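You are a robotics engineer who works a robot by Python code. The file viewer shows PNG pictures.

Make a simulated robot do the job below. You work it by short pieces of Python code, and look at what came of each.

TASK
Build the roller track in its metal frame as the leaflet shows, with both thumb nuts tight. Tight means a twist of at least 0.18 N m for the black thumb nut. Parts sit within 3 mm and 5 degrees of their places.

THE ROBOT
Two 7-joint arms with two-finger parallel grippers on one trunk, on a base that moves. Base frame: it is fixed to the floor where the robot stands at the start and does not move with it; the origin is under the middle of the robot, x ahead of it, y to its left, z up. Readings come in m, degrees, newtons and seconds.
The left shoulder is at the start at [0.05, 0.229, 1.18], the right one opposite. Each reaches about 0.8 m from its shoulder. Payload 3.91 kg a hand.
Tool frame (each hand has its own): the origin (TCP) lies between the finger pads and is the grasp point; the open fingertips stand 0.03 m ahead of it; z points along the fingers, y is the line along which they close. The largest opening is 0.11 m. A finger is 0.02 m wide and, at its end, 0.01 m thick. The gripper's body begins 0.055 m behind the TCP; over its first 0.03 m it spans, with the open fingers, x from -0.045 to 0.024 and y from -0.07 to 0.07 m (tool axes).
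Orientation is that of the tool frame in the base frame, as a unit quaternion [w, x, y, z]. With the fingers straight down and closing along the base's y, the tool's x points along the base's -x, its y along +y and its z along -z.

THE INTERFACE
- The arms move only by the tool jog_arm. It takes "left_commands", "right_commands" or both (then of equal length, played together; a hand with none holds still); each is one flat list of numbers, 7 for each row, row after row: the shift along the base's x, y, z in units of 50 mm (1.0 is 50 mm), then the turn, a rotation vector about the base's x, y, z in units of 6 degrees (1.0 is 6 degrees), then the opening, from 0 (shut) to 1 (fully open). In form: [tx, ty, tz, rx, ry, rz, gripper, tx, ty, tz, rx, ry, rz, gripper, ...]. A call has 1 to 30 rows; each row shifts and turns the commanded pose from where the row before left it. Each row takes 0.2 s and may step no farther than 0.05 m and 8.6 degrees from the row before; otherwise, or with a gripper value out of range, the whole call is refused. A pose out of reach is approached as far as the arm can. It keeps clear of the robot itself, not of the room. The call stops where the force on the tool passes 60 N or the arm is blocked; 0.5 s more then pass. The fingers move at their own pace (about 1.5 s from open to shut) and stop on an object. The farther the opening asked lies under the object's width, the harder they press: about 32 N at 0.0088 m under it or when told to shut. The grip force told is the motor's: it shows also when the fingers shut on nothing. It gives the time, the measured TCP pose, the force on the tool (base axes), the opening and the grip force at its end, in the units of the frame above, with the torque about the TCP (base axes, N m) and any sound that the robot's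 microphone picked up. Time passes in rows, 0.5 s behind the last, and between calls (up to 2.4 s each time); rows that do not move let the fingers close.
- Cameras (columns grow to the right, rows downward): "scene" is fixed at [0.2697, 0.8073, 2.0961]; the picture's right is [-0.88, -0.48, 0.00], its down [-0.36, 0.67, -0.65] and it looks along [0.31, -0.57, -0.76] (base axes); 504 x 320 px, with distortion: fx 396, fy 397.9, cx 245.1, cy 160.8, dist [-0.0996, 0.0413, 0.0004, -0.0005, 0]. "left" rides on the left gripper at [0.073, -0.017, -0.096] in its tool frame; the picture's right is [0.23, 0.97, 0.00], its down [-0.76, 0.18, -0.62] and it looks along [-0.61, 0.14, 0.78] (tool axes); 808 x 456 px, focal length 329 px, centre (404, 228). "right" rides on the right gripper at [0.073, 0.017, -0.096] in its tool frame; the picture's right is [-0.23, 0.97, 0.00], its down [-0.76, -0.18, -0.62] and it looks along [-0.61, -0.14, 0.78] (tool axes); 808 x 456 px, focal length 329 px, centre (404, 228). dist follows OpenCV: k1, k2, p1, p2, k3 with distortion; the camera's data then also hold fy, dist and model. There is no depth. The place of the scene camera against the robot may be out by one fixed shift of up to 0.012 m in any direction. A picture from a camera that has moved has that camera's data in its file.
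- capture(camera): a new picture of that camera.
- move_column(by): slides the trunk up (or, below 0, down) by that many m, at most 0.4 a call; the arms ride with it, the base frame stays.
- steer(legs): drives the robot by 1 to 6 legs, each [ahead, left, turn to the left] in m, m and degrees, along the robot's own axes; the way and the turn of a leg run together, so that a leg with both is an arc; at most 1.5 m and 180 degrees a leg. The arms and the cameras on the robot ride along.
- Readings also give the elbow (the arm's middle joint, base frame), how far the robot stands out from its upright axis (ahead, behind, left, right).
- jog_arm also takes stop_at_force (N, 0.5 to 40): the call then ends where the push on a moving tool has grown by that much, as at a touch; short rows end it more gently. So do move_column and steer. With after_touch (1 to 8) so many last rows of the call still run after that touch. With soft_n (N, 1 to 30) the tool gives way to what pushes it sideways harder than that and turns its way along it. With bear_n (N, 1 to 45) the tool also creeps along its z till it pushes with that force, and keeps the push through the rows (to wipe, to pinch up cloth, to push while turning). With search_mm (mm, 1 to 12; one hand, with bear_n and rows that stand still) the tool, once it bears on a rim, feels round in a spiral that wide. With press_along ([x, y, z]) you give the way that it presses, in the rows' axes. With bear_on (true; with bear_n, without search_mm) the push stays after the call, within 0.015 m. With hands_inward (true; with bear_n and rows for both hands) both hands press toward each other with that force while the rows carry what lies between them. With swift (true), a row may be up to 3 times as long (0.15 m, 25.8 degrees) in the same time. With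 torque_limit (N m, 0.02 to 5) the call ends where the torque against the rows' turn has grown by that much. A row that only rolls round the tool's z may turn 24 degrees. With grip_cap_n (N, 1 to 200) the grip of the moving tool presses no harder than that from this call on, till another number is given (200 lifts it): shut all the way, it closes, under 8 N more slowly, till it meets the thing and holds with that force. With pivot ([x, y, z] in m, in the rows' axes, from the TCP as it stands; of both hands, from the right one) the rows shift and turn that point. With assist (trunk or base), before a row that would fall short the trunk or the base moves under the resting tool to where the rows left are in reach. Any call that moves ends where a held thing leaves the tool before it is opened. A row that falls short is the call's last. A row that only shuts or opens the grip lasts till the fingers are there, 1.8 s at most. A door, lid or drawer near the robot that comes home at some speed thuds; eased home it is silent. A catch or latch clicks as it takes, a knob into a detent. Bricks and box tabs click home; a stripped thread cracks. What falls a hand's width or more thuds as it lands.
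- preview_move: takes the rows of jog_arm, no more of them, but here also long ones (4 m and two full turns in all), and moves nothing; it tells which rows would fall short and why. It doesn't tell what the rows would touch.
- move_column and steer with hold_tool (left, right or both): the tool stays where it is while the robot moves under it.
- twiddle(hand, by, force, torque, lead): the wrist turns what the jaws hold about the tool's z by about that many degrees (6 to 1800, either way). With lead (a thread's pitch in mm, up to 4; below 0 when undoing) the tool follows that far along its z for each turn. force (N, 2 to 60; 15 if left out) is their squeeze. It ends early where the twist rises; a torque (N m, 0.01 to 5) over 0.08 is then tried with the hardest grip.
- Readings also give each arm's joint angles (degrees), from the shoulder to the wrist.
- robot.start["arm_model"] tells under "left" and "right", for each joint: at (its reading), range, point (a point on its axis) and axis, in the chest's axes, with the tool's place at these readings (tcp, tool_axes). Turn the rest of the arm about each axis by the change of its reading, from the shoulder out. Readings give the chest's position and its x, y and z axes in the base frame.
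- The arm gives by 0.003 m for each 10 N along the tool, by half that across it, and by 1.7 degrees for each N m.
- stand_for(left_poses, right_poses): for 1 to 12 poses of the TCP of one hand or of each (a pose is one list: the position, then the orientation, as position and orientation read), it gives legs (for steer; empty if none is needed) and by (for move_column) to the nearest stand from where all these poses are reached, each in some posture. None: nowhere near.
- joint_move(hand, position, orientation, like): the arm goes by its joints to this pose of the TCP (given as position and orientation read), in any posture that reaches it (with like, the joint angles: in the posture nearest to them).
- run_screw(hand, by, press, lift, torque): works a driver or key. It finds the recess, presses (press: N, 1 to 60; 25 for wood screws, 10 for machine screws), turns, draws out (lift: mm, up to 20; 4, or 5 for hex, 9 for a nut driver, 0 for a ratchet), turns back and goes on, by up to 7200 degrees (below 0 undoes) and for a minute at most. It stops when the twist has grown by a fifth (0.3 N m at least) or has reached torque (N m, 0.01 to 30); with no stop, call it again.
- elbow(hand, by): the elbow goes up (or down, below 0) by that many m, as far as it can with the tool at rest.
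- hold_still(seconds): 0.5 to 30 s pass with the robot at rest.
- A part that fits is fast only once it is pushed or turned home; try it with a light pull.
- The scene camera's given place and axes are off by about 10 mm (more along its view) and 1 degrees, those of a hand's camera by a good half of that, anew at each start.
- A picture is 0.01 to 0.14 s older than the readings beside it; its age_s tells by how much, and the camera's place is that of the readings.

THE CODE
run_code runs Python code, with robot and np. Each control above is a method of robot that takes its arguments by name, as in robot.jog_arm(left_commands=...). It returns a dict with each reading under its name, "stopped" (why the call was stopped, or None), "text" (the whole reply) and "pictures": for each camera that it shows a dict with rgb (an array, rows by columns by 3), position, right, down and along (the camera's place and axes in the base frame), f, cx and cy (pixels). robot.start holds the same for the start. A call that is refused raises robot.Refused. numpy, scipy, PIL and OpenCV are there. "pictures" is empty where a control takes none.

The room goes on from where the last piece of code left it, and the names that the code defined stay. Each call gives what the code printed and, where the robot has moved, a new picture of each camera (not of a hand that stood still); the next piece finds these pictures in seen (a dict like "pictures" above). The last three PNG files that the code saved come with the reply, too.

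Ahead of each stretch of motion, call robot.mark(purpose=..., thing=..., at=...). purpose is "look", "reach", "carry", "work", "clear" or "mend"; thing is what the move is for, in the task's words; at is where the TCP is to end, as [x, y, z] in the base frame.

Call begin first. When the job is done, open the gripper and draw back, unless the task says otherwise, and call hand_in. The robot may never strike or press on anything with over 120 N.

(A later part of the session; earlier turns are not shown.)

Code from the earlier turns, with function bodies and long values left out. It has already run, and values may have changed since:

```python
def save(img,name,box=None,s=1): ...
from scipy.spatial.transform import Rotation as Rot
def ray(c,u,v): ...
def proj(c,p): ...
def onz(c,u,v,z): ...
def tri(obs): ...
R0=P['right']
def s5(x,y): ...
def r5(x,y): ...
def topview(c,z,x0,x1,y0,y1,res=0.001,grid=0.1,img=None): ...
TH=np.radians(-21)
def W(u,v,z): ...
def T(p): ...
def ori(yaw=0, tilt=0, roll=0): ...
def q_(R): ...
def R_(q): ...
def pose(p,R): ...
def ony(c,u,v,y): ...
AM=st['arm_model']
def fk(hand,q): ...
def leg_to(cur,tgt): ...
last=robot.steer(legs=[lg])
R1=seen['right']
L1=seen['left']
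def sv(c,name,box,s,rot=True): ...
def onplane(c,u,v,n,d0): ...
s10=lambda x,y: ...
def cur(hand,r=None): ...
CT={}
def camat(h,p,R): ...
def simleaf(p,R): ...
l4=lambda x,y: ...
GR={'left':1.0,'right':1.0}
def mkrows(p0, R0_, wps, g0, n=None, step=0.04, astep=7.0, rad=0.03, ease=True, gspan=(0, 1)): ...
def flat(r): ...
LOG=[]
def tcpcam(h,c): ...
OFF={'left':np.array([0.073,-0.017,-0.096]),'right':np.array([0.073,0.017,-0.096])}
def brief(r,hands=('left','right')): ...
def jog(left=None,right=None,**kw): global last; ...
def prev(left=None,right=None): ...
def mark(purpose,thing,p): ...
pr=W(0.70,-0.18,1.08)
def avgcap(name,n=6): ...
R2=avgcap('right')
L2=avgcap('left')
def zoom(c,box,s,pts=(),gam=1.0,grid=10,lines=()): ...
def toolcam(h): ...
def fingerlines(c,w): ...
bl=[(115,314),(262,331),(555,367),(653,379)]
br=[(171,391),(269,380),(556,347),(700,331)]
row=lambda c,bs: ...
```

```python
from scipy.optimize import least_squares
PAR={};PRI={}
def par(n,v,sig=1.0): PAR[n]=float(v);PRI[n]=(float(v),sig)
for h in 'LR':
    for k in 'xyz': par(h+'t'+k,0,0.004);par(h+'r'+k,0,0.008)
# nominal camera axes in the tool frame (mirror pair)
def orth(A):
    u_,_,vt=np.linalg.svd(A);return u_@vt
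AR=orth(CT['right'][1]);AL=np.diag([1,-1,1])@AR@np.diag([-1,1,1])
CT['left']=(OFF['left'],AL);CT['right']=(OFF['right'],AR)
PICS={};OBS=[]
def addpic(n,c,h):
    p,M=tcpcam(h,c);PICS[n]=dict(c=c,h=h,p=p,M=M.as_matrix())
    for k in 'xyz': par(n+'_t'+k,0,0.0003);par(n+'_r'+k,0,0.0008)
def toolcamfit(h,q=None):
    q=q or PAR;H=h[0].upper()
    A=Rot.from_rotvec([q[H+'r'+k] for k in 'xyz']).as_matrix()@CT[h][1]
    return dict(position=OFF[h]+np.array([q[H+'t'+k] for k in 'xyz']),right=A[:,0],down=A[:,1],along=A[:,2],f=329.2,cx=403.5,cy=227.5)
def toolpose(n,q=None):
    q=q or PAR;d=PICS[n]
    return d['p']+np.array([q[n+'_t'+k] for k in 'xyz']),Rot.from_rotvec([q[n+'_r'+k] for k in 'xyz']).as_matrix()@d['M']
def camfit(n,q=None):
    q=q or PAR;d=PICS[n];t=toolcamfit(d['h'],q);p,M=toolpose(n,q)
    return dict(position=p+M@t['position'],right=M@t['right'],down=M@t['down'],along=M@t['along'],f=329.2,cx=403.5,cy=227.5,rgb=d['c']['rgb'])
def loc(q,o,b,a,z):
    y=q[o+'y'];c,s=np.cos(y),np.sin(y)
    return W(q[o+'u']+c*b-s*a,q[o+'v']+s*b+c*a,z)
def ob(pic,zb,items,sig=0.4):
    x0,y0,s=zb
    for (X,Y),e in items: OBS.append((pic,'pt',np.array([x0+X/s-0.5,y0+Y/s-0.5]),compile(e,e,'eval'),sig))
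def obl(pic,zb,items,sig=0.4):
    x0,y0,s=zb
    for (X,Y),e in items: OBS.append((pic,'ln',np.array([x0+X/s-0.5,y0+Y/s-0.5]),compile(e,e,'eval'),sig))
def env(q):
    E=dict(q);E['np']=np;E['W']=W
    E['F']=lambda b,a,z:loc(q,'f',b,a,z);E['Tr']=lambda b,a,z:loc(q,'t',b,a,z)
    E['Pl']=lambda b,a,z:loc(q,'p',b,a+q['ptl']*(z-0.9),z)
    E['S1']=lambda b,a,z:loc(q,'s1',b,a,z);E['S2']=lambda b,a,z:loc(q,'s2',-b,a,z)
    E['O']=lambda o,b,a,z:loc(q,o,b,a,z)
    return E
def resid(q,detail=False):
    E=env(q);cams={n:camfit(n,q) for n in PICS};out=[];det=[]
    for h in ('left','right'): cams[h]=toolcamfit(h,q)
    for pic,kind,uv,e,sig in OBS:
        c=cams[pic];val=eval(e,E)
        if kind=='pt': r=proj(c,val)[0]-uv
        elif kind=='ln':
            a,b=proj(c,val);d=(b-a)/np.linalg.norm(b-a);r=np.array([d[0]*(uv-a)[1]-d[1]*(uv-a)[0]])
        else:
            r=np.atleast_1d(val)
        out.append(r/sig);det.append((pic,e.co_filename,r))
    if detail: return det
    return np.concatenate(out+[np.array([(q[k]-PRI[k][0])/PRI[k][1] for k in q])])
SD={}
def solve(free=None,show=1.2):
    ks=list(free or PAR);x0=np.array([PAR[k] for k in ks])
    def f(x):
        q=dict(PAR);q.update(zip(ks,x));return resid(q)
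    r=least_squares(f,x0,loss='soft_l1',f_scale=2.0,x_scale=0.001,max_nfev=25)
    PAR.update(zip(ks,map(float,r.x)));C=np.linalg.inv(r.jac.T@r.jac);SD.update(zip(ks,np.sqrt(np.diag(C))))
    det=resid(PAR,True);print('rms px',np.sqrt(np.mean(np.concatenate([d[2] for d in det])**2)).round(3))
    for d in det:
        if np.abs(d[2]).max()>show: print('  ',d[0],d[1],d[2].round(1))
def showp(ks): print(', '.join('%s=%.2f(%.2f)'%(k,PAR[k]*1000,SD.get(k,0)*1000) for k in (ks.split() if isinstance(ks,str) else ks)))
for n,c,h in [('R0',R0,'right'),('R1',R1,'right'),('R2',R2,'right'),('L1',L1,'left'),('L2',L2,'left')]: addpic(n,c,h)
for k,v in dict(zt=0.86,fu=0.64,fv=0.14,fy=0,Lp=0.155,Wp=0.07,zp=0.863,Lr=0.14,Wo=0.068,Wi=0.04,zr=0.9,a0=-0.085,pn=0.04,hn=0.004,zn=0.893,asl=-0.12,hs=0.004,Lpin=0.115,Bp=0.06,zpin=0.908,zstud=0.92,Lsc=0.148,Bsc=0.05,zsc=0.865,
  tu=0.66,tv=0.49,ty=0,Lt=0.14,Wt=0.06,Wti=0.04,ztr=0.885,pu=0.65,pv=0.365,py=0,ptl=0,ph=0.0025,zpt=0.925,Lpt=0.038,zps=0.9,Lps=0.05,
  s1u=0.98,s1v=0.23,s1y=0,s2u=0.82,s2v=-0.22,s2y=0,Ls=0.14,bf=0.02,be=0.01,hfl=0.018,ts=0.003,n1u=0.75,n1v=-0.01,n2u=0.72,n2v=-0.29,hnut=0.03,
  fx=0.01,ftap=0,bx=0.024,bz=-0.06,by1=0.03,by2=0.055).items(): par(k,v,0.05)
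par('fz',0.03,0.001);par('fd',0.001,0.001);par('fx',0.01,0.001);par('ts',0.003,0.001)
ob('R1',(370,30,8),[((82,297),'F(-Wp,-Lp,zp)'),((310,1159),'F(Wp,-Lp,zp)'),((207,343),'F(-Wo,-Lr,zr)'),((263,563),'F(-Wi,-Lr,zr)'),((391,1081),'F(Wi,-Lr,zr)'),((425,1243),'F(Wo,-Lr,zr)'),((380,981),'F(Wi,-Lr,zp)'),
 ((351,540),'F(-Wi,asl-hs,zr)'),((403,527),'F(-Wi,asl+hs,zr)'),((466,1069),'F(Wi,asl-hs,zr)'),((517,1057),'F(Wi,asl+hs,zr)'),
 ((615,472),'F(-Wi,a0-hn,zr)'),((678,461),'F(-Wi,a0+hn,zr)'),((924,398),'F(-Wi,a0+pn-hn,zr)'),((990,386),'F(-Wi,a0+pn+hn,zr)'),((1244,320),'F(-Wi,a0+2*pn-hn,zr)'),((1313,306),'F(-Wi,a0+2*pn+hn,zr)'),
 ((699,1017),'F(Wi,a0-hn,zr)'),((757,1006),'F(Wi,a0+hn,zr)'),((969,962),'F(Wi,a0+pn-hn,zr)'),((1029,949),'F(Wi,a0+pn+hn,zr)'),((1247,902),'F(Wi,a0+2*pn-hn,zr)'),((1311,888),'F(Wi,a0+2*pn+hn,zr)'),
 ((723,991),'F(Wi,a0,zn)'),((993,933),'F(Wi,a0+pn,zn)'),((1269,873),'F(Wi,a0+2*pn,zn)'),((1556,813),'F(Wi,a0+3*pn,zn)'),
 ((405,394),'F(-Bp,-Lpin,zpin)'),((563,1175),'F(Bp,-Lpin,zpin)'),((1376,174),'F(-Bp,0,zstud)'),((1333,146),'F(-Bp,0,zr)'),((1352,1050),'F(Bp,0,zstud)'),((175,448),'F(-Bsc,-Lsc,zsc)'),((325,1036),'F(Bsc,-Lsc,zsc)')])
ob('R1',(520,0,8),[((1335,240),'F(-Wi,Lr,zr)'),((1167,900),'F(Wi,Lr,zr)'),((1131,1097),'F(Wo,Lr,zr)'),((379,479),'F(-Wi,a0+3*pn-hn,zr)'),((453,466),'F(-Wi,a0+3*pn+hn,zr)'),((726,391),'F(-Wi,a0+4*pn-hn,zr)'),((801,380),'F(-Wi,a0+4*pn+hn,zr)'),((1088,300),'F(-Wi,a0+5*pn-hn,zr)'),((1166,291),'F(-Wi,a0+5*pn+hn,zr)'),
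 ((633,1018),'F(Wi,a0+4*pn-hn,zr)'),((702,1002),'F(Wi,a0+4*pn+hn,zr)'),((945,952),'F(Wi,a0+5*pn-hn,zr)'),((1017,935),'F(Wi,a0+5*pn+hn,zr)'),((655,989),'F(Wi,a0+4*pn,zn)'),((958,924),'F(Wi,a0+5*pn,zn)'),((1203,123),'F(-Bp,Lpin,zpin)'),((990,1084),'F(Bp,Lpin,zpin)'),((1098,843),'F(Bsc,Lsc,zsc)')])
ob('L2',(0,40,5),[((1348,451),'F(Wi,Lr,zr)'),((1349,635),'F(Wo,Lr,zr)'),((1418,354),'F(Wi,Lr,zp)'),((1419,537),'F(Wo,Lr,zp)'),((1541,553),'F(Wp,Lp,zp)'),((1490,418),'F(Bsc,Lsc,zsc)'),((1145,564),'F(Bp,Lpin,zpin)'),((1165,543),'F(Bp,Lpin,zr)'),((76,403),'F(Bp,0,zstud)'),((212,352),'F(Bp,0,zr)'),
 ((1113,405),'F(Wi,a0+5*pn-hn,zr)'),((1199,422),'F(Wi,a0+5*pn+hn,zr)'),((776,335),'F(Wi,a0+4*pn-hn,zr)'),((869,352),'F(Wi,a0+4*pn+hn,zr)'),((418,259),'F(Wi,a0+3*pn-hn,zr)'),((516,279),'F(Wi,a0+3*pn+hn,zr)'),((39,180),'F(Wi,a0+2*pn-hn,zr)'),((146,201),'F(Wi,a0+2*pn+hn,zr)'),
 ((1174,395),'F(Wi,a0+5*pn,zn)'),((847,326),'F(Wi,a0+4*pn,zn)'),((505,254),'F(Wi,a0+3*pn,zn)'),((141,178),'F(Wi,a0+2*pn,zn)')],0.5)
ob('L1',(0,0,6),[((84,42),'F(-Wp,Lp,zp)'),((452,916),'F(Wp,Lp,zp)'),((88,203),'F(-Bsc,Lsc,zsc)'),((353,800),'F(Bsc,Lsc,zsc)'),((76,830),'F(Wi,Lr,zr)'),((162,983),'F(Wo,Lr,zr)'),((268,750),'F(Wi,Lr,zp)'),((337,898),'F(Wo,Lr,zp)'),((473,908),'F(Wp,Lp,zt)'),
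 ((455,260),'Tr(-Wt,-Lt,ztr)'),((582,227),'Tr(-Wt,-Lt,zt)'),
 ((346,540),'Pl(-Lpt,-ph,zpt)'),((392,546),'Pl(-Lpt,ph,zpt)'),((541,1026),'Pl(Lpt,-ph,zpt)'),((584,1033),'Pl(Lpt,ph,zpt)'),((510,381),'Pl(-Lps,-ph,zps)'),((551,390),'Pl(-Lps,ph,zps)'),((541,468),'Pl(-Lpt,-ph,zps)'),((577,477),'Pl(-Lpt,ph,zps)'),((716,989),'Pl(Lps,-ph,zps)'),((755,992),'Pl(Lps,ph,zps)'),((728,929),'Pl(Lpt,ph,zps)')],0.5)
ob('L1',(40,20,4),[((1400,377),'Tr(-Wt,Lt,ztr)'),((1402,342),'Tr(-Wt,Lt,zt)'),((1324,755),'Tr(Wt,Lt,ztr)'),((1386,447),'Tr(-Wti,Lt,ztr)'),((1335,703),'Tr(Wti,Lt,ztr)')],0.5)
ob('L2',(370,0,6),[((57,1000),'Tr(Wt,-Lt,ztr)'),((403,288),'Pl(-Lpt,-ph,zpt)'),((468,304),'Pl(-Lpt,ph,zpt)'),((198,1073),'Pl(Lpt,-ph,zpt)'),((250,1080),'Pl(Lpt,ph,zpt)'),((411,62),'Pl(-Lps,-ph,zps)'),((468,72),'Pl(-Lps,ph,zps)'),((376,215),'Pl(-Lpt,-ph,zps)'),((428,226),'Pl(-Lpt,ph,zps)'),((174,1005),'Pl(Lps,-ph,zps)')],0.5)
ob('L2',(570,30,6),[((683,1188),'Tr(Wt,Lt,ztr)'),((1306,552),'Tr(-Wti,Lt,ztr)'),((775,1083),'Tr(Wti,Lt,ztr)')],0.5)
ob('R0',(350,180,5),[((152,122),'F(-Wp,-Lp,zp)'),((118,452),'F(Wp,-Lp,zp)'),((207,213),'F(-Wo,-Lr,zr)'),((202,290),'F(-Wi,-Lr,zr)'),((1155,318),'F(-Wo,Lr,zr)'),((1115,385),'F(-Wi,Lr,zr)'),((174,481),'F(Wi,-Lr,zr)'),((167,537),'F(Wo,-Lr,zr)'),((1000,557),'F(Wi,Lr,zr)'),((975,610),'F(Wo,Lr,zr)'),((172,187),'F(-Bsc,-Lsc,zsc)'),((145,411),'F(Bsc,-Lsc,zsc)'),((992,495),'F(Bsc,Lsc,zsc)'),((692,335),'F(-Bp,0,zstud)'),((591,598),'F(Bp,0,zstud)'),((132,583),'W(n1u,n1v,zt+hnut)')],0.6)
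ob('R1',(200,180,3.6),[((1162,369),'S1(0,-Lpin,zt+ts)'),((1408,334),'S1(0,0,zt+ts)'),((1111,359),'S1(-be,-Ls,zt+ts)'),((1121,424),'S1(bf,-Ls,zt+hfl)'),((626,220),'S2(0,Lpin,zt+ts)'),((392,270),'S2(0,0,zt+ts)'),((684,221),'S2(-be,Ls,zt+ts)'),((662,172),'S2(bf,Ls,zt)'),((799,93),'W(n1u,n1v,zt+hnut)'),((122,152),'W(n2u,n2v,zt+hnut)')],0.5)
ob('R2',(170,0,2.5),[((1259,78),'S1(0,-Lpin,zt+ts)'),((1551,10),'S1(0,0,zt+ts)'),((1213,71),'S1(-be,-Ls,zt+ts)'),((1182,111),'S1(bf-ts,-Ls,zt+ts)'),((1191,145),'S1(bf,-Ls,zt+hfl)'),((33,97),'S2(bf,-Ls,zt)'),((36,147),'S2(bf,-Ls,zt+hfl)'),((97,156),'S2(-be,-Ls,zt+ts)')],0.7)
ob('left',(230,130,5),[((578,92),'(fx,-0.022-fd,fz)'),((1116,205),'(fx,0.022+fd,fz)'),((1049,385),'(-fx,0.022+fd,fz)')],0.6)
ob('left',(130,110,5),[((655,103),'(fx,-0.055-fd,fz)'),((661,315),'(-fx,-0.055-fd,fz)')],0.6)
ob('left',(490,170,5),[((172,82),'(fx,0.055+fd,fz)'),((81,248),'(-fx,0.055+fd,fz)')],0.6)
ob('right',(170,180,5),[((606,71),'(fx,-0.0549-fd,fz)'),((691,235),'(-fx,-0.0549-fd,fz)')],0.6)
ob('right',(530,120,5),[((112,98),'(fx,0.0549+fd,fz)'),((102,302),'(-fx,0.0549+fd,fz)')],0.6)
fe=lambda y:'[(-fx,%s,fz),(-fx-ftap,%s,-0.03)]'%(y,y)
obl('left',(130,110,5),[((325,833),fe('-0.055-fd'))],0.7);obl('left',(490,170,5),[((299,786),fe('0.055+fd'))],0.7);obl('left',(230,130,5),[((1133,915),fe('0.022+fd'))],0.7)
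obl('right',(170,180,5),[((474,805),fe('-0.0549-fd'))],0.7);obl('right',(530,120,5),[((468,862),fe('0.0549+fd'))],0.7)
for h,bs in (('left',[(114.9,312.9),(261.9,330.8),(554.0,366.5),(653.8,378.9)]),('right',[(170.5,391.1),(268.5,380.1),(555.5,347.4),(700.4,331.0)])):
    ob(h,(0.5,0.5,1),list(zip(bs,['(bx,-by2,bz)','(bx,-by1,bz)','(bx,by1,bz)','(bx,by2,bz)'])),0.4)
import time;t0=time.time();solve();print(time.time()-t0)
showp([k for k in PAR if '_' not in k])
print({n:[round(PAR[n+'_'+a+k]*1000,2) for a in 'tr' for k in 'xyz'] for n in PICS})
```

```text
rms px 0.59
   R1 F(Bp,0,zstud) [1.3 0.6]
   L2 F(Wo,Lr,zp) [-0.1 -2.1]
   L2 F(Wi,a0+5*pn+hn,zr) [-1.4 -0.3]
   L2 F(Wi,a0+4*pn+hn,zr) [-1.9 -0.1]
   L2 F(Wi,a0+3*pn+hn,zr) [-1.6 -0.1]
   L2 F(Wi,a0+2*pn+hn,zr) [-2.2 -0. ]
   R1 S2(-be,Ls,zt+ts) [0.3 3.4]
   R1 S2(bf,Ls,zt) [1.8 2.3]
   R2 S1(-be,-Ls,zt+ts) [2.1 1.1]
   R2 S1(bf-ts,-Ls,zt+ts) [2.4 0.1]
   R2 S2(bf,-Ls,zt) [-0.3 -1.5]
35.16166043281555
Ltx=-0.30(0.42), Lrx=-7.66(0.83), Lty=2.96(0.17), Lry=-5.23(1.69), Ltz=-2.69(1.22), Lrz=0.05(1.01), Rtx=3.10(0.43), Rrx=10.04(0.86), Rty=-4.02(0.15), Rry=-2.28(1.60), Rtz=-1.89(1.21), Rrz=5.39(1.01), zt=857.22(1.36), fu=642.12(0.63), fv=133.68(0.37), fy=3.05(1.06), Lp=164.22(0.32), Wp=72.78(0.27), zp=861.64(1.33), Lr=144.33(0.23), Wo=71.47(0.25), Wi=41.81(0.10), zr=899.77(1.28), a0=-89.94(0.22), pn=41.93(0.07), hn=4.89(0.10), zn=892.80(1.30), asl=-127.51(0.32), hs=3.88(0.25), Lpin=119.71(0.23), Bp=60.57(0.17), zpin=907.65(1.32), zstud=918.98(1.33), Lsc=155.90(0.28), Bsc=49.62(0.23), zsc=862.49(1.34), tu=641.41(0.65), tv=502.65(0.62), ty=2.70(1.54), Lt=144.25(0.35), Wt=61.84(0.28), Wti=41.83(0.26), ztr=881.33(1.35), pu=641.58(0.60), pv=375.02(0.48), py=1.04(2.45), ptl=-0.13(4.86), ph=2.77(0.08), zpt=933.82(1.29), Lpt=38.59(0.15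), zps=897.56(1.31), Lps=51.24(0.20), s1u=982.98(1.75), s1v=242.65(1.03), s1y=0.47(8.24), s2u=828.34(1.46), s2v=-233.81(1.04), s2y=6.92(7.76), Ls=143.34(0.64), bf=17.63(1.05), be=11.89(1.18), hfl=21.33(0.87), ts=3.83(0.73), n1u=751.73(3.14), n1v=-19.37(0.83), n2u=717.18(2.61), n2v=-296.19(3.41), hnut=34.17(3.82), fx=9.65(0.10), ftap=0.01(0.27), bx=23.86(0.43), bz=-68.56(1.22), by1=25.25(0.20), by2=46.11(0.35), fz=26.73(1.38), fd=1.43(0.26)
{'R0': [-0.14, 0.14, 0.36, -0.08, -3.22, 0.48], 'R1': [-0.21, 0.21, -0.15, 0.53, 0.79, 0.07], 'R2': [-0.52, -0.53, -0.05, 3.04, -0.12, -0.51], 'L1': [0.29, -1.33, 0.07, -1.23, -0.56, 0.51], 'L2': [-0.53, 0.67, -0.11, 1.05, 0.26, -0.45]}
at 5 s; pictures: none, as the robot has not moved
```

```python
def cyl_lines(c,A,B,r):
    A=np.array(A);B=np.array(B);d=(B-A)/np.linalg.norm(B-A);o=np.array(c['position'])-A;o=o-d*(o@d);D=np.linalg.norm(o);e1=o/D;e2=np.cross(d,e1)
    out=[]
    for s in (-1,1):
        n=e1*(r/D)+s*e2*np.sqrt(1-(r/D)**2);q=proj(c,[A+r*n,B+r*n]);out.append((q[0],q[1]))
    return out
def circ(c,C,ax,r,n=24,col=(0,255,0)):
    ax=np.array(ax,float);e1=np.cross(ax,[0.3,0.5,0.8]);e1/=np.linalg.norm(e1);e2=np.cross(ax,e1)
    t=np.linspace(0,2*np.pi,n+1);q=proj(c,np.array(C)+r*(np.outer(np.cos(t),e1)+np.outer(np.sin(t),e2)))
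    return [(q[i],q[i+1],col) for i in range(n)]
def rollerlines(c,fn,a,z,r=0.0125,hl=0.040,ha=0.0525,ra=0.003):
    ax=fn(1,a,z)-fn(0,a,z)
    return cyl_lines(c,fn(-hl,a,z),fn(hl,a,z),r)+circ(c,fn(-hl,a,z),ax,r)+circ(c,fn(hl,a,z),ax,r)+circ(c,fn(-ha,a,z),ax,ra)+circ(c,fn(ha,a,z),ax,ra)
E=env(PAR)
for nm,box,s,fn in (('L2',(370,0,808,240),3.6,'a.png'),('L1',(50,30,400,220),4.5,'b.png')):
    c=camfit(nm);ls=[]
    for k in range(6): ls+=rollerlines(c,E['Tr'],-0.09+0.042*k,0.8775)
    save(zoom(c,box,s,lines=ls),fn)
tc=toolcamfit('left')
for X,Y in [(578,92),(490,72),(440,105),(388,240),(310,242),(240,400),(180,495),(85,685)]:
    p=onplane(tc,230+X/5-0.5,130+Y/5-0.5,np.array([1.,0,0]),0.0097);print(((-p[1]-0.022)*1000).round(1),(p[2]*1000).round(1))
```

```text
1.1 26.9
8.3 27.1
10.9 19.9
10.4 -0.5
15.1 -2.6
14.6 -20.4
15.2 -29.4
15.1 -43.6
at 5 s; pictures: a.png, b.png
```

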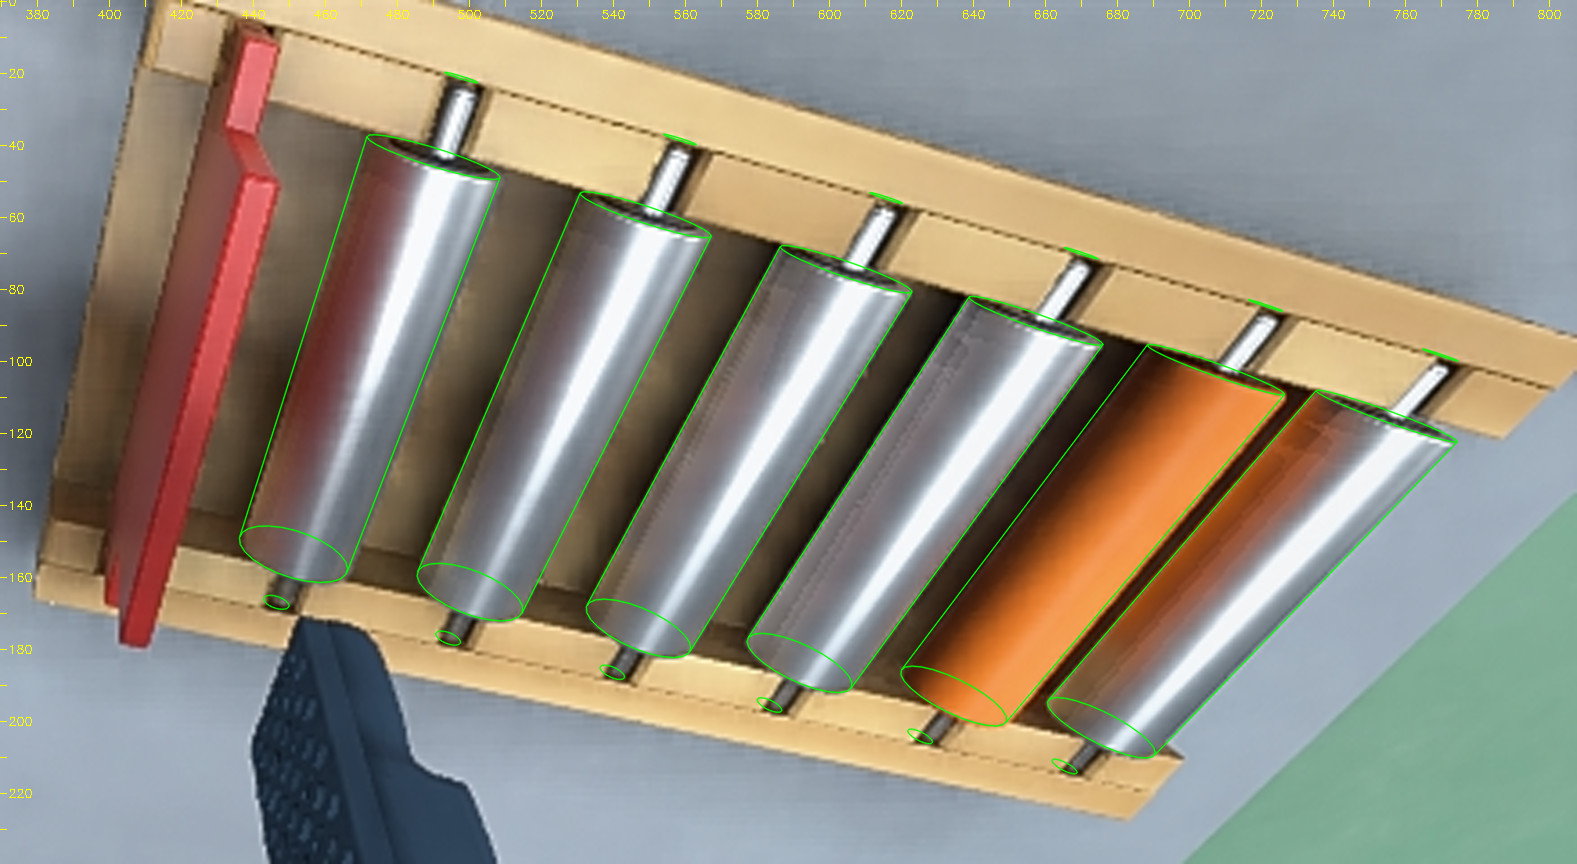

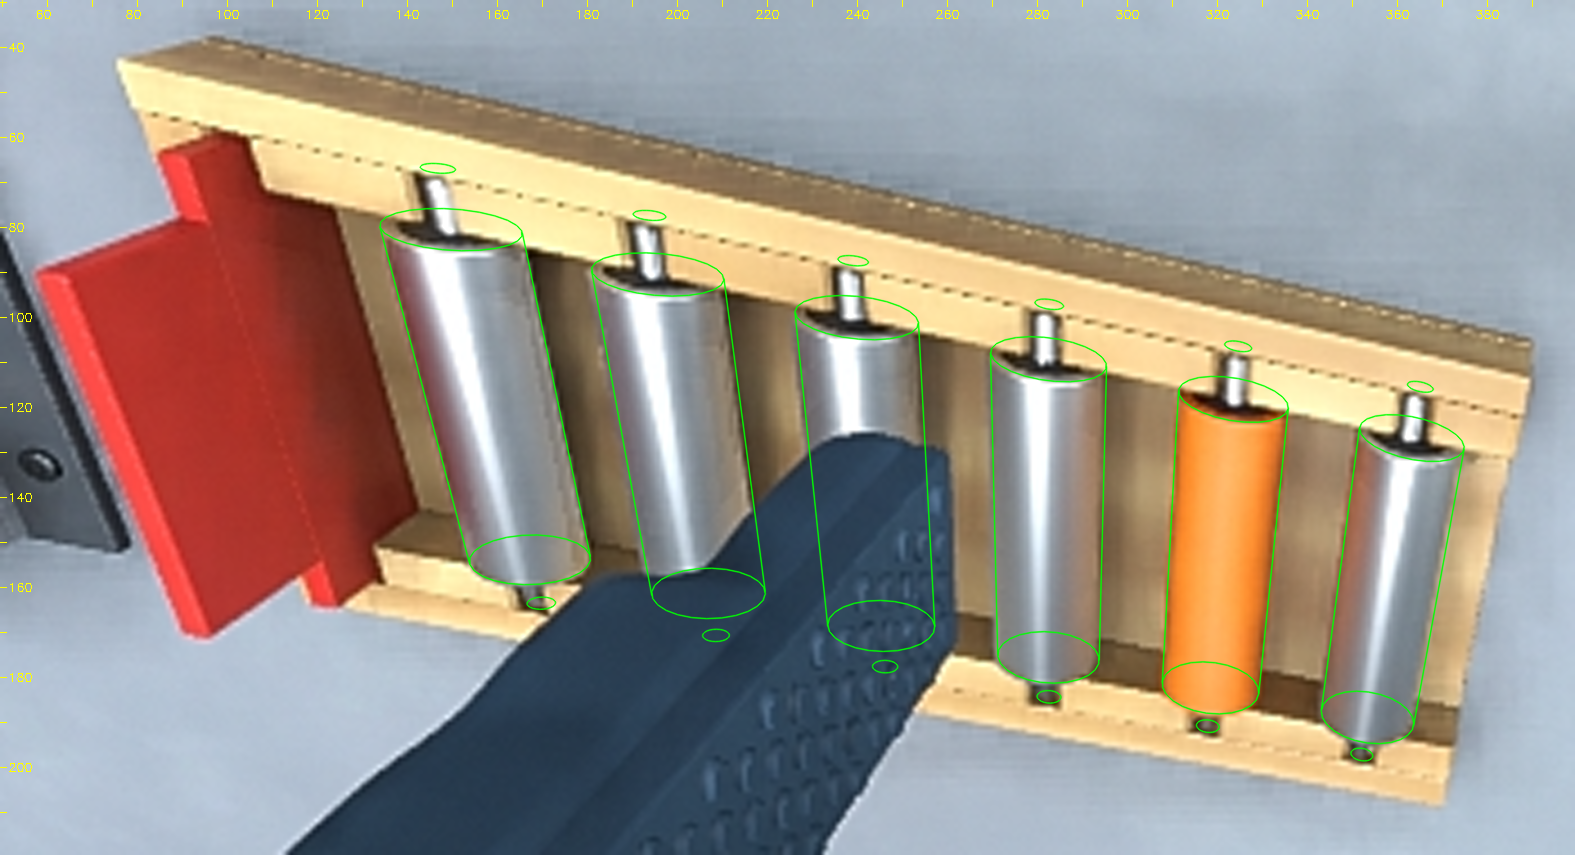

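```python
for k in list(PRI):
    if '_t' in k: PRI[k]=(0,0.0006)
    if '_r' in k: PRI[k]=(0,0.002)
def addpic(n,c,h):
    p,M=tcpcam(h,c);PICS[n]=dict(c=c,h=h,p=p,M=M.as_matrix())
    for k in 'xyz': par(n+'_t'+k,0,0.0006);par(n+'_r'+k,0,0.002)
def rv(R): return Rot.from_euler('z',-TH).apply((R*ori().inv()).as_rotvec(degrees=True)).round(2)
def fkpose(h,r=None):
    r=r or last;t,R,_=fk(h,r[h+'_joint angles']);A=np.array(r['chest axes']).T
    return np.array(r['chest position'])+A@t,Rot.from_matrix(orth(A@R))
p,M=toolpose('L2');print('BA',T(p),rv(Rot.from_matrix(M)))
p,M=tcpcam('left',L2);print('cam',T(p),rv(M))
p,M=cur('left');print('read',T(p),rv(M))
p,M=fkpose('left');print('fk',T(p),rv(M))
print(last['left_elbow'],T(np.array(last['left_elbow'])))
def longrows(h,wps,g=0.3):
    p,R=cur(h);rows=[]
    for q,Rq in wps:
        rows.append(list((q-p)/0.05)+list((Rq*R.inv()).as_rotvec(degrees=True)/6)+[g]);p,R=q,Rq
    return np.array(rows)
O=ori(0.15)
prev(left=longrows('left',[(W(0.642,0.375,0.932),O),(W(0.642,0.375,1.0),O),(W(0.642,0.006,1.0),O),(W(0.642,0.006,0.93),O),(W(0.642,0.006,1.0),O),(W(0.642,0.58,0.96),O),(W(0.642,0.58,0.9),O),(W(0.642,0.58,0.97),O),(W(0.642,0.086,0.97),O),(W(0.642,0.086,0.92),O)]))
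```

```text
BA [0.6468 0.3612 1.0202] [ 0.06 -0.34  0.07]
cam [0.6475 0.3607 1.0203] [ 0.   -0.38  0.1 ]
read [0.646  0.3605 1.0196] [ 0.06 -0.34  0.02]
fk [0.6462 0.3611 1.02  ] [ 0.08 -0.37  0.03]
[0.6461, 0.3669, 1.338] [0.4717 0.5741 1.338 ]
left hand would fall short: row 3, 4, 5, 6, 9, 10 (row 3: joint 1, 2 at its end (1 is at the shoulder); short by 0.258 m and 0.0 degrees; another posture of the arm reaches the last pose; with assist the robot looks for a place from which the rows are in reach)
at 5 s; pictures: scene
```

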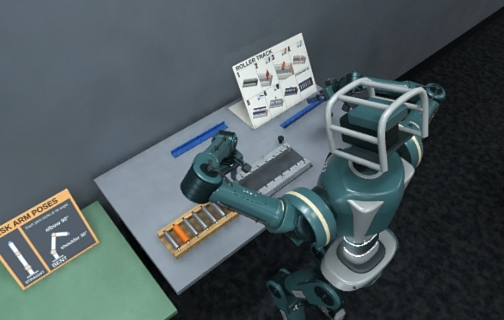

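```python
def chest(r=None):
    r=r or last;return np.array(r['chest position']),orth(np.array(r['chest axes']).T)
def chest_at(u,v,hd,z=1.18): return W(u,v,z),Rot.from_euler('z',TH+np.radians(hd)).as_matrix()
def ik(h,p,R,q0,ch=None,wq=0.0003,mid=0.0):
    c,A=ch or chest();pl=A.T@(p-c);Rl=A.T@R.as_matrix();rg=np.array(AM[h]['range']);m=rg.mean(1);hw=(rg[:,1]-rg[:,0])/2
    def f(q):
        t,Rq,_=fk(h,q)
        return np.concatenate([(t-pl)*10,Rot.from_matrix(orth(Rq@Rl.T)).as_rotvec()*3,wq*(q-q0)*0.1,mid*((q-m)/hw)**3])
    r=least_squares(f,np.clip(q0,rg[:,0]+1,rg[:,1]-1),bounds=(rg[:,0],rg[:,1]))
    return r.x,np.linalg.norm(r.fun[:3])/10,np.degrees(np.linalg.norm(r.fun[3:6])/3)
qB=np.array(last['left_joint angles'])
for seed in ([80,40,-70,100,-90,80,-90],[80,40,-70,100,90,-80,90]):
  for p in [W(0.642,0.375,1.02),W(0.642,0.375,0.93),W(0.642,0.006,1.0),W(0.642,0.006,0.93),W(0.642,0.62,0.9),W(0.642,0.62,0.97),W(0.642,0.086,0.92)]:
    q,e,a=ik('left',p,O,np.array(seed,float),mid=0.03);c,A=chest()
    print(T(p),q.round(0),round(e,4),round(a,1),T(c+A@fk('left',q)[2][3]).round(2))
qA,_,_=ik('left',W(0.642,0.375,1.02),O,np.array([80,40,-70,100,90,-80,90.]),mid=0.03)
c,A=chest()
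for t in np.linspace(0,1,11):
    tt,Rq,pts=fk('left',qB+(qA-qB)*t);print(round(t,1),T(c+A@tt).round(3),T(A@Rq[:,2]).round(2),T(c+A@pts[3]).round(2))
```

```text
[0.642 0.375 1.02 ] [ 103.   56. -100.  116.  -83.   88. -120.] 0.0 0.0 [0.47 0.62 1.22]
[0.642 0.375 0.93 ] [  87.   56.  -98.  116.  -96.   81. -119.] 0.0 0.0 [0.48 0.62 1.17]
[0.642 0.006 1.   ] [ 98. -11. -98.  73. -79.  83. -97.] 0.0 0.0 [0.59 0.3  1.22]
[0.642 0.006 0.93 ] [ 88. -11. -99.  72. -90.  81. -96.] 0.0 0.0 [0.59 0.3  1.16]
[0.642 0.62  0.9  ] [  66.   80.  -79.   96.  -95.   78. -164.] 0.0 0.0 [0.35 0.68 1.15]
[0.642 0.62  0.97 ] [  78.   82.  -80.   98.  -92.   88. -164.] 0.0 0.0 [0.35 0.68 1.17]
[0.642 0.086 0.92 ] [  89.    4. -102.   89.  -90.   78.  -94.] 0.0 0.0 [0.6  0.38 1.17]
[0.642 0.375 1.02 ] [102.  56. -98. 116.  96. -89.  60.] 0.0 0.0 [0.47 0.62 1.22]
[0.642 0.375 0.93 ] [ 84.  56. -94. 116.  83. -83.  60.] 0.0 0.0 [0.48 0.62 1.16]
[0.642 0.006 1.   ] [ 96. -10. -95.  73.  97. -86.  84.] 0.0 0.0 [0.59 0.3  1.21]
[0.642 0.006 0.93 ] [ 85. -11. -96.  72.  87. -84.  84.] 0.0 0.0 [0.59 0.3  1.15]
[0.642 0.62  0.9  ] [ 60.  80. -72.  96.  84. -79.  16.] 0.0 0.0 [0.35 0.68 1.15]
[0.642 0.62  0.97 ] [ 75.  82. -77.  98.  88. -89.  16.] 0.0 0.0 [0.35 0.68 1.17]
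[0.642 0.086 0.92 ] [ 86.   4. -98.  89.  86. -81.  85.] 0.0 0.0 [0.6  0.38 1.16]
0.0 [0.646 0.361 1.02 ] [ 0.01  0.   -1.  ] [0.47 0.57 1.34]
0.1 [0.65  0.45  1.051] [ 0.08  0.05 -1.  ] [0.41 0.61 1.35]
0.2 [0.633 0.518 1.065] [ 0.11  0.05 -0.99] [0.35 0.64 1.34]
0.3 [0.612 0.557 1.059] [ 0.12 -0.01 -0.99] [0.31 0.66 1.31]
0.4 [0.597 0.566 1.039] [ 0.13 -0.11 -0.99] [0.29 0.68 1.26]
0.5 [0.595 0.549 1.015] [ 0.11 -0.22 -0.97] [0.29 0.69 1.22]
0.6 [0.603 0.513 0.998] [ 0.08 -0.3  -0.95] [0.31 0.69 1.18]
0.7 [0.615 0.468 0.991] [ 0.03 -0.34 -0.94] [0.35 0.68 1.15]
0.8 [0.625 0.423 0.994] [-0.02 -0.3  -0.95] [0.39 0.67 1.15]
0.9 [0.634 0.39  1.004] [-0.03 -0.19 -0.98] [0.44 0.65 1.17]
1.0 [0.642 0.375 1.02 ] [ 0. -0. -1.] [0.47 0.62 1.22]
at 5 s; pictures: none, as the robot has not moved
```

```python
p=W(0.6416,0.375,1.01)
qA,_,_=ik('left',p,O,np.array([90,40,-90,110,90,-80,60.]),mid=0.03);print(qA.round(0))
mark('reach','red end plate',p)
last=robot.joint_move(hand='left',position=[float(a) for a in p],orientation=[float(a) for a in q_(O)],like=[float(a) for a in qA]);LOG.append(last);brief(last,['left'])
print(last['chest position'])
prev(left=longrows('left',[(W(0.642,0.375,0.932),O),(W(0.642,0.375,1.0),O),(W(0.642,0.006,1.0),O),(W(0.642,0.006,0.93),O),(W(0.642,0.006,1.0),O),(W(0.642,0.58,0.96),O),(W(0.642,0.58,0.9),O),(W(0.642,0.58,0.97),O),(W(0.642,0.086,0.97),O),(W(0.642,0.086,0.92),O)]))
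```

```text
[100.  56. -98. 117.  95. -88.  60.]
t 10.0 stopped: None
left uvz [0.6431 0.3747 1.0092] rotvec(table) [0.2 0.2 0.3] F [0.7 0.3 0.4] M [ 0.01 -0.03  0.  ] w 0.044 g 0.0 q [97.3, 56.3, -94.5, 116.5, 94.3, -89.8, 60.2]
[0.2756, 0.0527, 1.1776]
every row is in reach
at 10 s; pictures: scene, left
```

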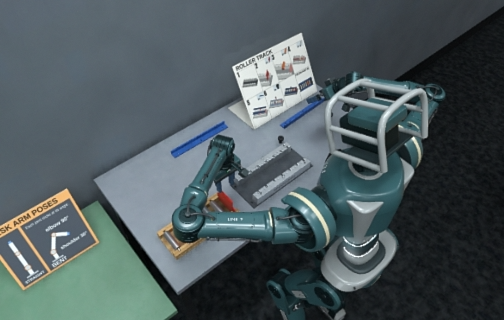

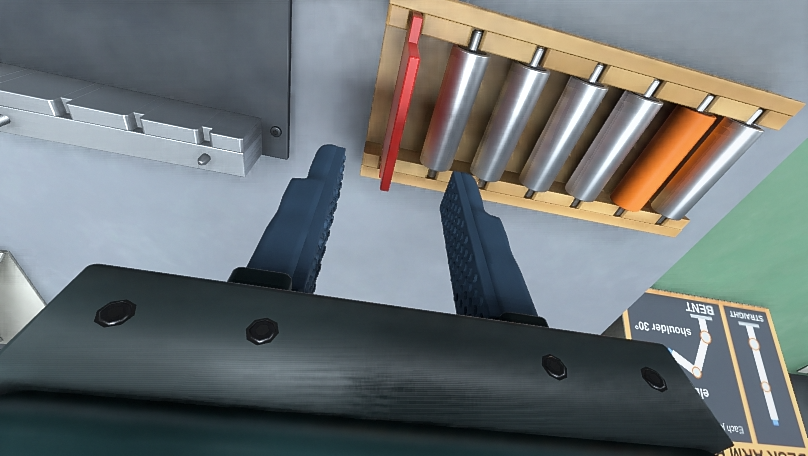

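```python
from scipy.ndimage import map_coordinates, gaussian_filter
STATE=dict(plate='tray',troll=[0,1,2,3,4,5],froll=[],held=None)
par('Wn',0.0535,0.003);par('zax',0.8775,0.003);par('rr',0.0125,0.0005);par('zfx',0.896,0.003)
def objframe(o,q=None):
    q=q or PAR;return W(q[o+'u'],q[o+'v'],0),Rot.from_euler('z',TH+q[o+'y']).as_matrix()
def occluders(n,w,q=None):
    q=q or PAR;B=[]
    o,M=objframe('f',q)
    for s in (-1,1):
        B.append((o,M,[min(s*q['Wi'],s*q['Wo']),-q['Lr'],q['zp']],[max(s*q['Wi'],s*q['Wo']),q['Lr'],q['zr']]))
        for a,z in ((-q['Lpin'],q['zpin']),(0,q['zstud']),(q['Lpin'],q['zpin'])): B.append((o,M,[s*q['Bp']-0.004,a-0.004,q['zr']],[s*q['Bp']+0.004,a+0.004,z+0.001]))
    for k in STATE['froll']: a=q['a0']+k*q['pn'];B.append((o,M,[-0.04,a-0.0135,q['zfx']-0.0125],[0.04,a+0.0135,q['zfx']+0.0135]))
    if STATE['plate']=='frame': B.append((o,M,[-0.04,q['asl']-0.004,q['zp']],[0.04,q['asl']+0.004,0.937]))
    o,M=objframe('t',q)
    for s in (-1,1): B.append((o,M,[min(s*q['Wti'],s*q['Wt']),-q['Lt'],q['zt']],[max(s*q['Wti'],s*q['Wt']),q['Lt'],q['ztr']]))
    for k in STATE['troll']: a=q['a0']+k*q['pn'];B.append((o,M,[-0.04,a-0.0135,q['zax']-0.0125],[0.04,a+0.0135,q['zax']+0.0135]))
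    if STATE['plate']=='tray':
        o,M=objframe('p',q);B+=[(o,M,[-q['Lpt'],-q['ph'],q['zt']],[q['Lpt'],q['ph'],q['zpt']]),(o,M,[-q['Lps'],-q['ph'],q['zt']],[q['Lps'],q['ph'],q['zps']])]
    p,M=toolpose(n,q)
    for s in (-1,1): B.append((p,M,[-0.012,min(s*(w/2-0.001),s*(w/2+0.018)),-0.07],[0.012,max(s*(w/2-0.001),s*(w/2+0.018)),0.030]))
    B.append((p,M,[-0.045,-0.075,-0.085],[0.026,0.075,-0.052]))
    for lo,hi in (STATE['held'] or []): B.append((p,M,lo,hi))
    return B+STATE.get('extra',[])
def visible(cpos,X,B,eps=0.0012):
    D=X-cpos;L=np.linalg.norm(D,axis=1);ok=np.ones(len(X),bool)
    for o,M,lo,hi in B:
        c=M.T@(cpos-o);d=(D/L[:,None])@M;d=np.where(np.abs(d)<1e-9,1e-9,d)
        t0=(np.array(lo)+0.0002-c)/d;t1=(np.array(hi)-0.0002-c)/d
        tn=np.minimum(t0,t1).max(1);tf=np.maximum(t0,t1).min(1)
        ok&=~((tn<tf)&(tf>0)&(tn<L-eps))
    return ok
def modeledges():
    Es=[]
    for s in ('','-'):
        Es+=['[F(%sWo,-Lr,zr),F(%sWo,Lr,zr)]'%(s,s),'[F(%sWp,-Lp,zp),F(%sWp,Lp,zp)]'%(s,s),'[F(-Wp,%sLp,zp),F(Wp,%sLp,zp)]'%(s,s)]
        for e in ('','-'): Es.append('[F(%sWi,%sLr,zr),F(%sWo,%sLr,zr)]'%(s,e,s,e))
        Es.append('[F(%sWi,asl+hs+0.002,zr),F(%sWi,a0-hn-0.002,zr)]'%(s,s))
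        for k in range(6): Es.append('[F(%sWi,a0+%d*pn+hn+0.002,zr),F(%sWi,%s,zr)]'%(s,k,s,'a0+%d*pn-hn-0.002'%(k+1) if k<5 else 'Lr-0.001'))
        Es+=['[Tr(%sWt,-Lt,ztr),Tr(%sWt,Lt,ztr)]'%(s,s),'[Tr(%sWti,-Lt,ztr),Tr(%sWti,Lt,ztr)]'%(s,s)]
        for e in ('','-'): Es.append('[Tr(%sWti,%sLt,ztr),Tr(%sWt,%sLt,ztr)]'%(s,e,s,e))
        if STATE['plate']=='tray': Es+=['[Pl(-Lpt,%sph,zpt),Pl(Lpt,%sph,zpt)]'%(s,s),'[Pl(%sLpt,-ph,zpt),Pl(%sLpt,ph,zpt)]'%(s,s)]
    return Es
def measure(img,a,b,ok_fn=None,rng=2.5,minlen=5,thr=4.0):
    L=np.linalg.norm(b-a);n=int(L)
    if n<minlen or n>3000: return None
    t=(np.arange(n)+0.5)/n;d=(b-a)/L;nr=np.array([-d[1],d[0]]);Pp=a+np.outer(t,b-a)
    ok=(Pp[:,0]>3)&(Pp[:,0]<804)&(Pp[:,1]>3)&(Pp[:,1]<452)
    if ok_fn is not None: ok&=ok_fn(t)
    if n>14: ok[:2]=False;ok[-2:]=False
    if ok.sum()<minlen: return None
    off=np.arange(-rng-1,rng+1.01,0.25);idx=np.where(ok)[0];ch=np.array_split(idx,max(1,min(len(idx)//12,10)));res=[]
    for c_ in ch:
        G=Pp[c_][:,None,:]+off[None,:,None]*nr
        pr=np.stack([map_coordinates(img[...,k],[G[...,1],G[...,0]],order=1).mean(0) for k in range(3)],1)
        g=np.linalg.norm(pr[4:]-pr[:-4],axis=1)/1.73;o2=off[2:-2];i=np.argmax(g)
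        if g[i]<thr or i<2 or i>len(g)-3: continue
        sl=slice(max(i-4,0),i+5);w=np.clip(g[sl]-0.5*g[i],0,None);res.append((t[c_].mean()*L,(w*o2[sl]).sum()/w.sum()))
    if not res: return None
    res=np.array(res)
    if len(res)>=3:
        m=np.median(res[:,1]);res=res[np.abs(res[:,1]-m)<1.2]
    if len(res)==0: return None
    if len(res)>=3:
        k=np.polyfit(res[:,0],res[:,1],1);res=np.array([[s,np.polyval(k,s)] for s in (res[0,0],res[-1,0])])
    return [a+d*s+nr*o for s,o in res]
def clipseg(c,A,B):
    za=(A-c['position'])@c['along'];zb=(B-c['position'])@c['along']
    if max(za,zb)<0.03: return None
    if za<0.03: A=A+(B-A)*(0.03-za)/(zb-za);za=0.03
    if zb<0.03: B=B+(A-B)*(0.03-zb)/(za-zb);zb=0.03
    return A,B,za,zb
def autoedges(n,w,edges=None,rng=2.5,sig=0.6):
    global OBS
    OBS[:]=[o for o in OBS if not (o[0]==n and o[3].co_filename.endswith(' '))]
    c=camfit(n);E=env(PAR);B=occluders(n,w);img=gaussian_filter(c['rgb'].astype(float),(0.5,0.5,0));ls=[];ps=[]
    for e in (edges or modeledges()):
        cs=clipseg(c,*eval(e,E))
        if cs is None: continue
        A,Bb,za,zb=cs;a,b=proj(c,[A,Bb])
        okf=lambda t:visible(c['position'],A+np.outer(t*za/(t*za+(1-t)*zb),Bb-A),B)
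        m=measure(img,a,b,okf,rng)
        for uv in (m or []): OBS.append((n,'ln',uv,compile(e,e+' ','eval'),sig));ps.append(uv)
    return ps
def register(n,w,its=(4,2.5,2),edges=None,extra=[]):
    global OBS
    for rng in its:
        ps=autoedges(n,w,edges,rng);ks=[n+'_'+a+k for a in 'tr' for k in 'xyz']+extra
        allo=OBS;OBS=[o for o in allo if o[0]==n]
        import io,contextlib
        with contextlib.redirect_stdout(io.StringIO()) as f: solve(ks)
        OBS=allo
    p,M=toolpose(n);print(n,len(ps),'pts',f.getvalue().split('\n')[0],'tool',T(p),rv(Rot.from_matrix(M)),'corr mm',(T(p-PICS[n]['p'])*1000).round(1))
    return ps
def overlay(n,edges=None,w=None):
    c=camfit(n);E=env(PAR);ls=[]
    for e in (edges or modeledges()):
        cs=clipseg(c,*eval(e,E))
        if cs is not None:
            q=proj(c,[cs[0],cs[1]])
            if np.abs(q).max()<5000: ls.append((q[0],q[1]))
    return ls
L3=avgcap('left',4);addpic('L3',L3,'left')
ps=register('L3',0.044)
save(zoom(L3,(0,0,808,260),2,pts=ps,lines=overlay('L3')),'a.png')
```

```text
L3 34 pts rms px 0.658 tool [0.6426 0.3748 1.0094] [0.02 0.07 0.17] corr mm [-0.1 -1.   0.4]
at 10 s; pictures: a.png
```

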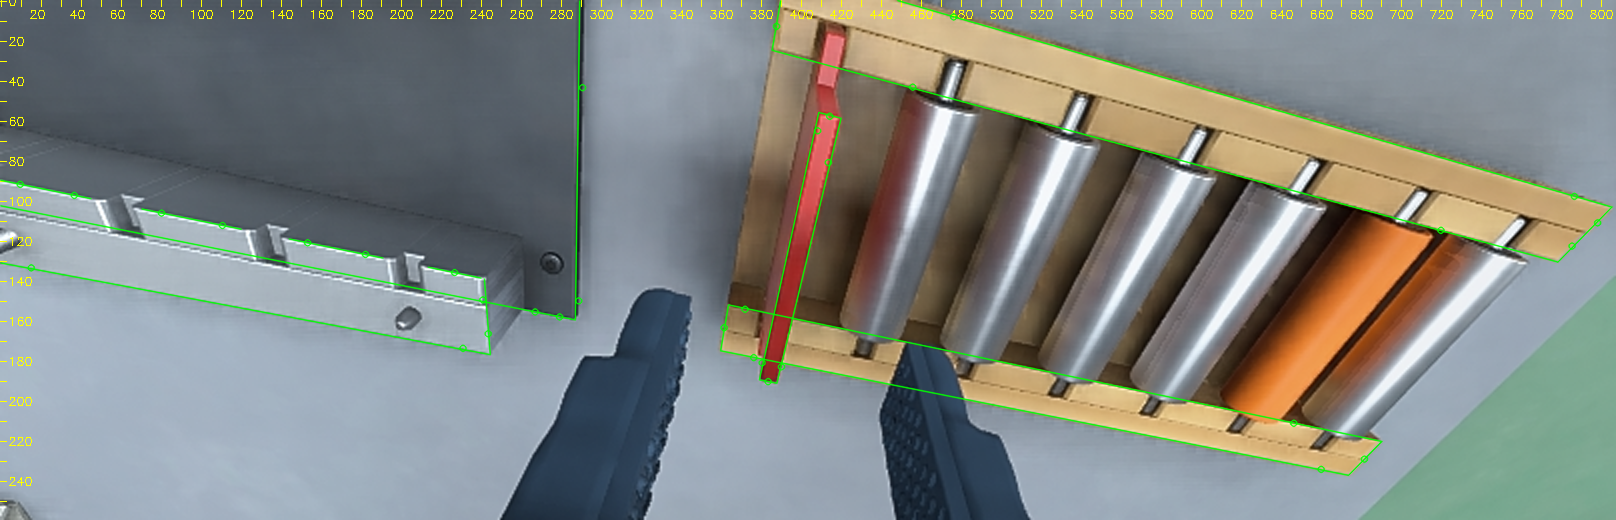

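```python
CMD={'left':(W(0.6416,0.375,1.01),O),'right':(pr,ori(0,43))}
def plan(h,wps,g=None,**kw):
    return mkrows(*CMD[h],wps,(GR[h],GR[h] if g is None else g),**kw)
def still(g,n=1): return np.array([[0,0,0,0,0,0,g]]*n,float)
def adv(h,rows):
    p,R=CMD[h]
    for r in rows: p=p+np.array(r[:3])*0.05;R=Rot.from_rotvec(np.array(r[3:6])*6,degrees=True)*R
    CMD[h]=(p,R)
def run(left=None,right=None,**kw):
    r=jog(left,right,**kw)
    for h,x in (('left',left),('right',right)):
        if x is None: continue
        if r['stopped'] or kw.get('bear_n') or kw.get('soft_n'): CMD[h]=cur(h);print('CMD reset')
        else: adv(h,x);print(h,'read-cmd mm',(T(cur(h)[0]-CMD[h][0])*1000).round(1))
    return r
p=W(0.641,0.375,0.933)
mark('reach','red end plate',p)
r=run(left=np.vstack([plan('left',[(p,O)],0.2,step=0.025),still(0.0)]))
```

```text
t 12.3 stopped: None
left uvz [0.6419 0.3733 0.9323] rotvec(table) [0.1 0.1 0.1] F [ 0.  -0.4 -0.1] M [-0.03  0.01  0.01] w 0.005 g 31.7 q [89.1, 55.8, -99.6, 115.7, 85.1, -81.0, 60.6]
["left joints allow a turn about the tool's z of: [230.0, -110.0]"]
left read-cmd mm [ 0.9 -1.7 -0.7]
at 12 s; pictures: scene, left
```

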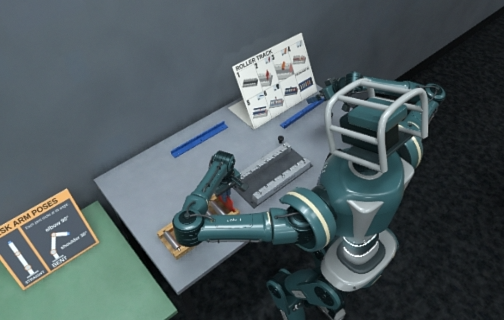

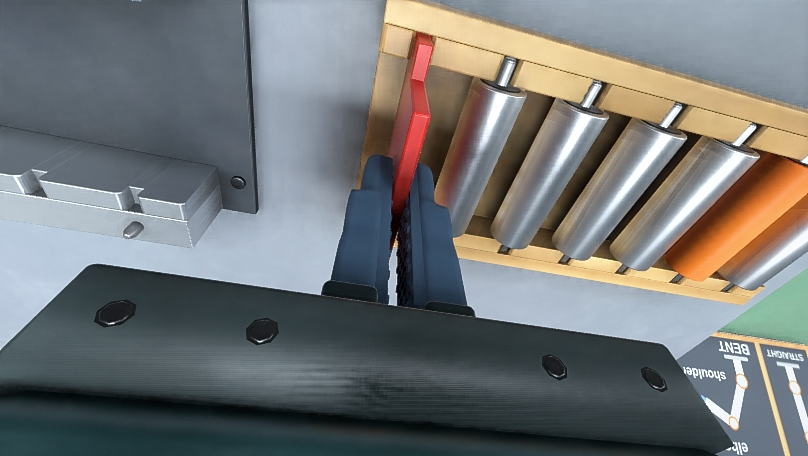

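```python
L4=avgcap('left',4);addpic('L4',L4,'left')
ps=register('L4',0.005)
print(T(PICS['L4']['p']),T(fkpose('left')[0]))
save(zoom(L4,(0,0,808,320),2,pts=ps,lines=overlay('L4')),'a.png')
save(zoom(L4,(340,10,480,250),5),'b.png')
```

```text
L4 26 pts rms px 0.511 tool [0.6424 0.3751 0.9334] [-0.06 -0.01  0.17] corr mm [ 0.1 -0.8 -0.9]
[0.6424 0.3759 0.9343] [0.6414 0.3756 0.933 ]
at 12 s; pictures: a.png, b.png
```

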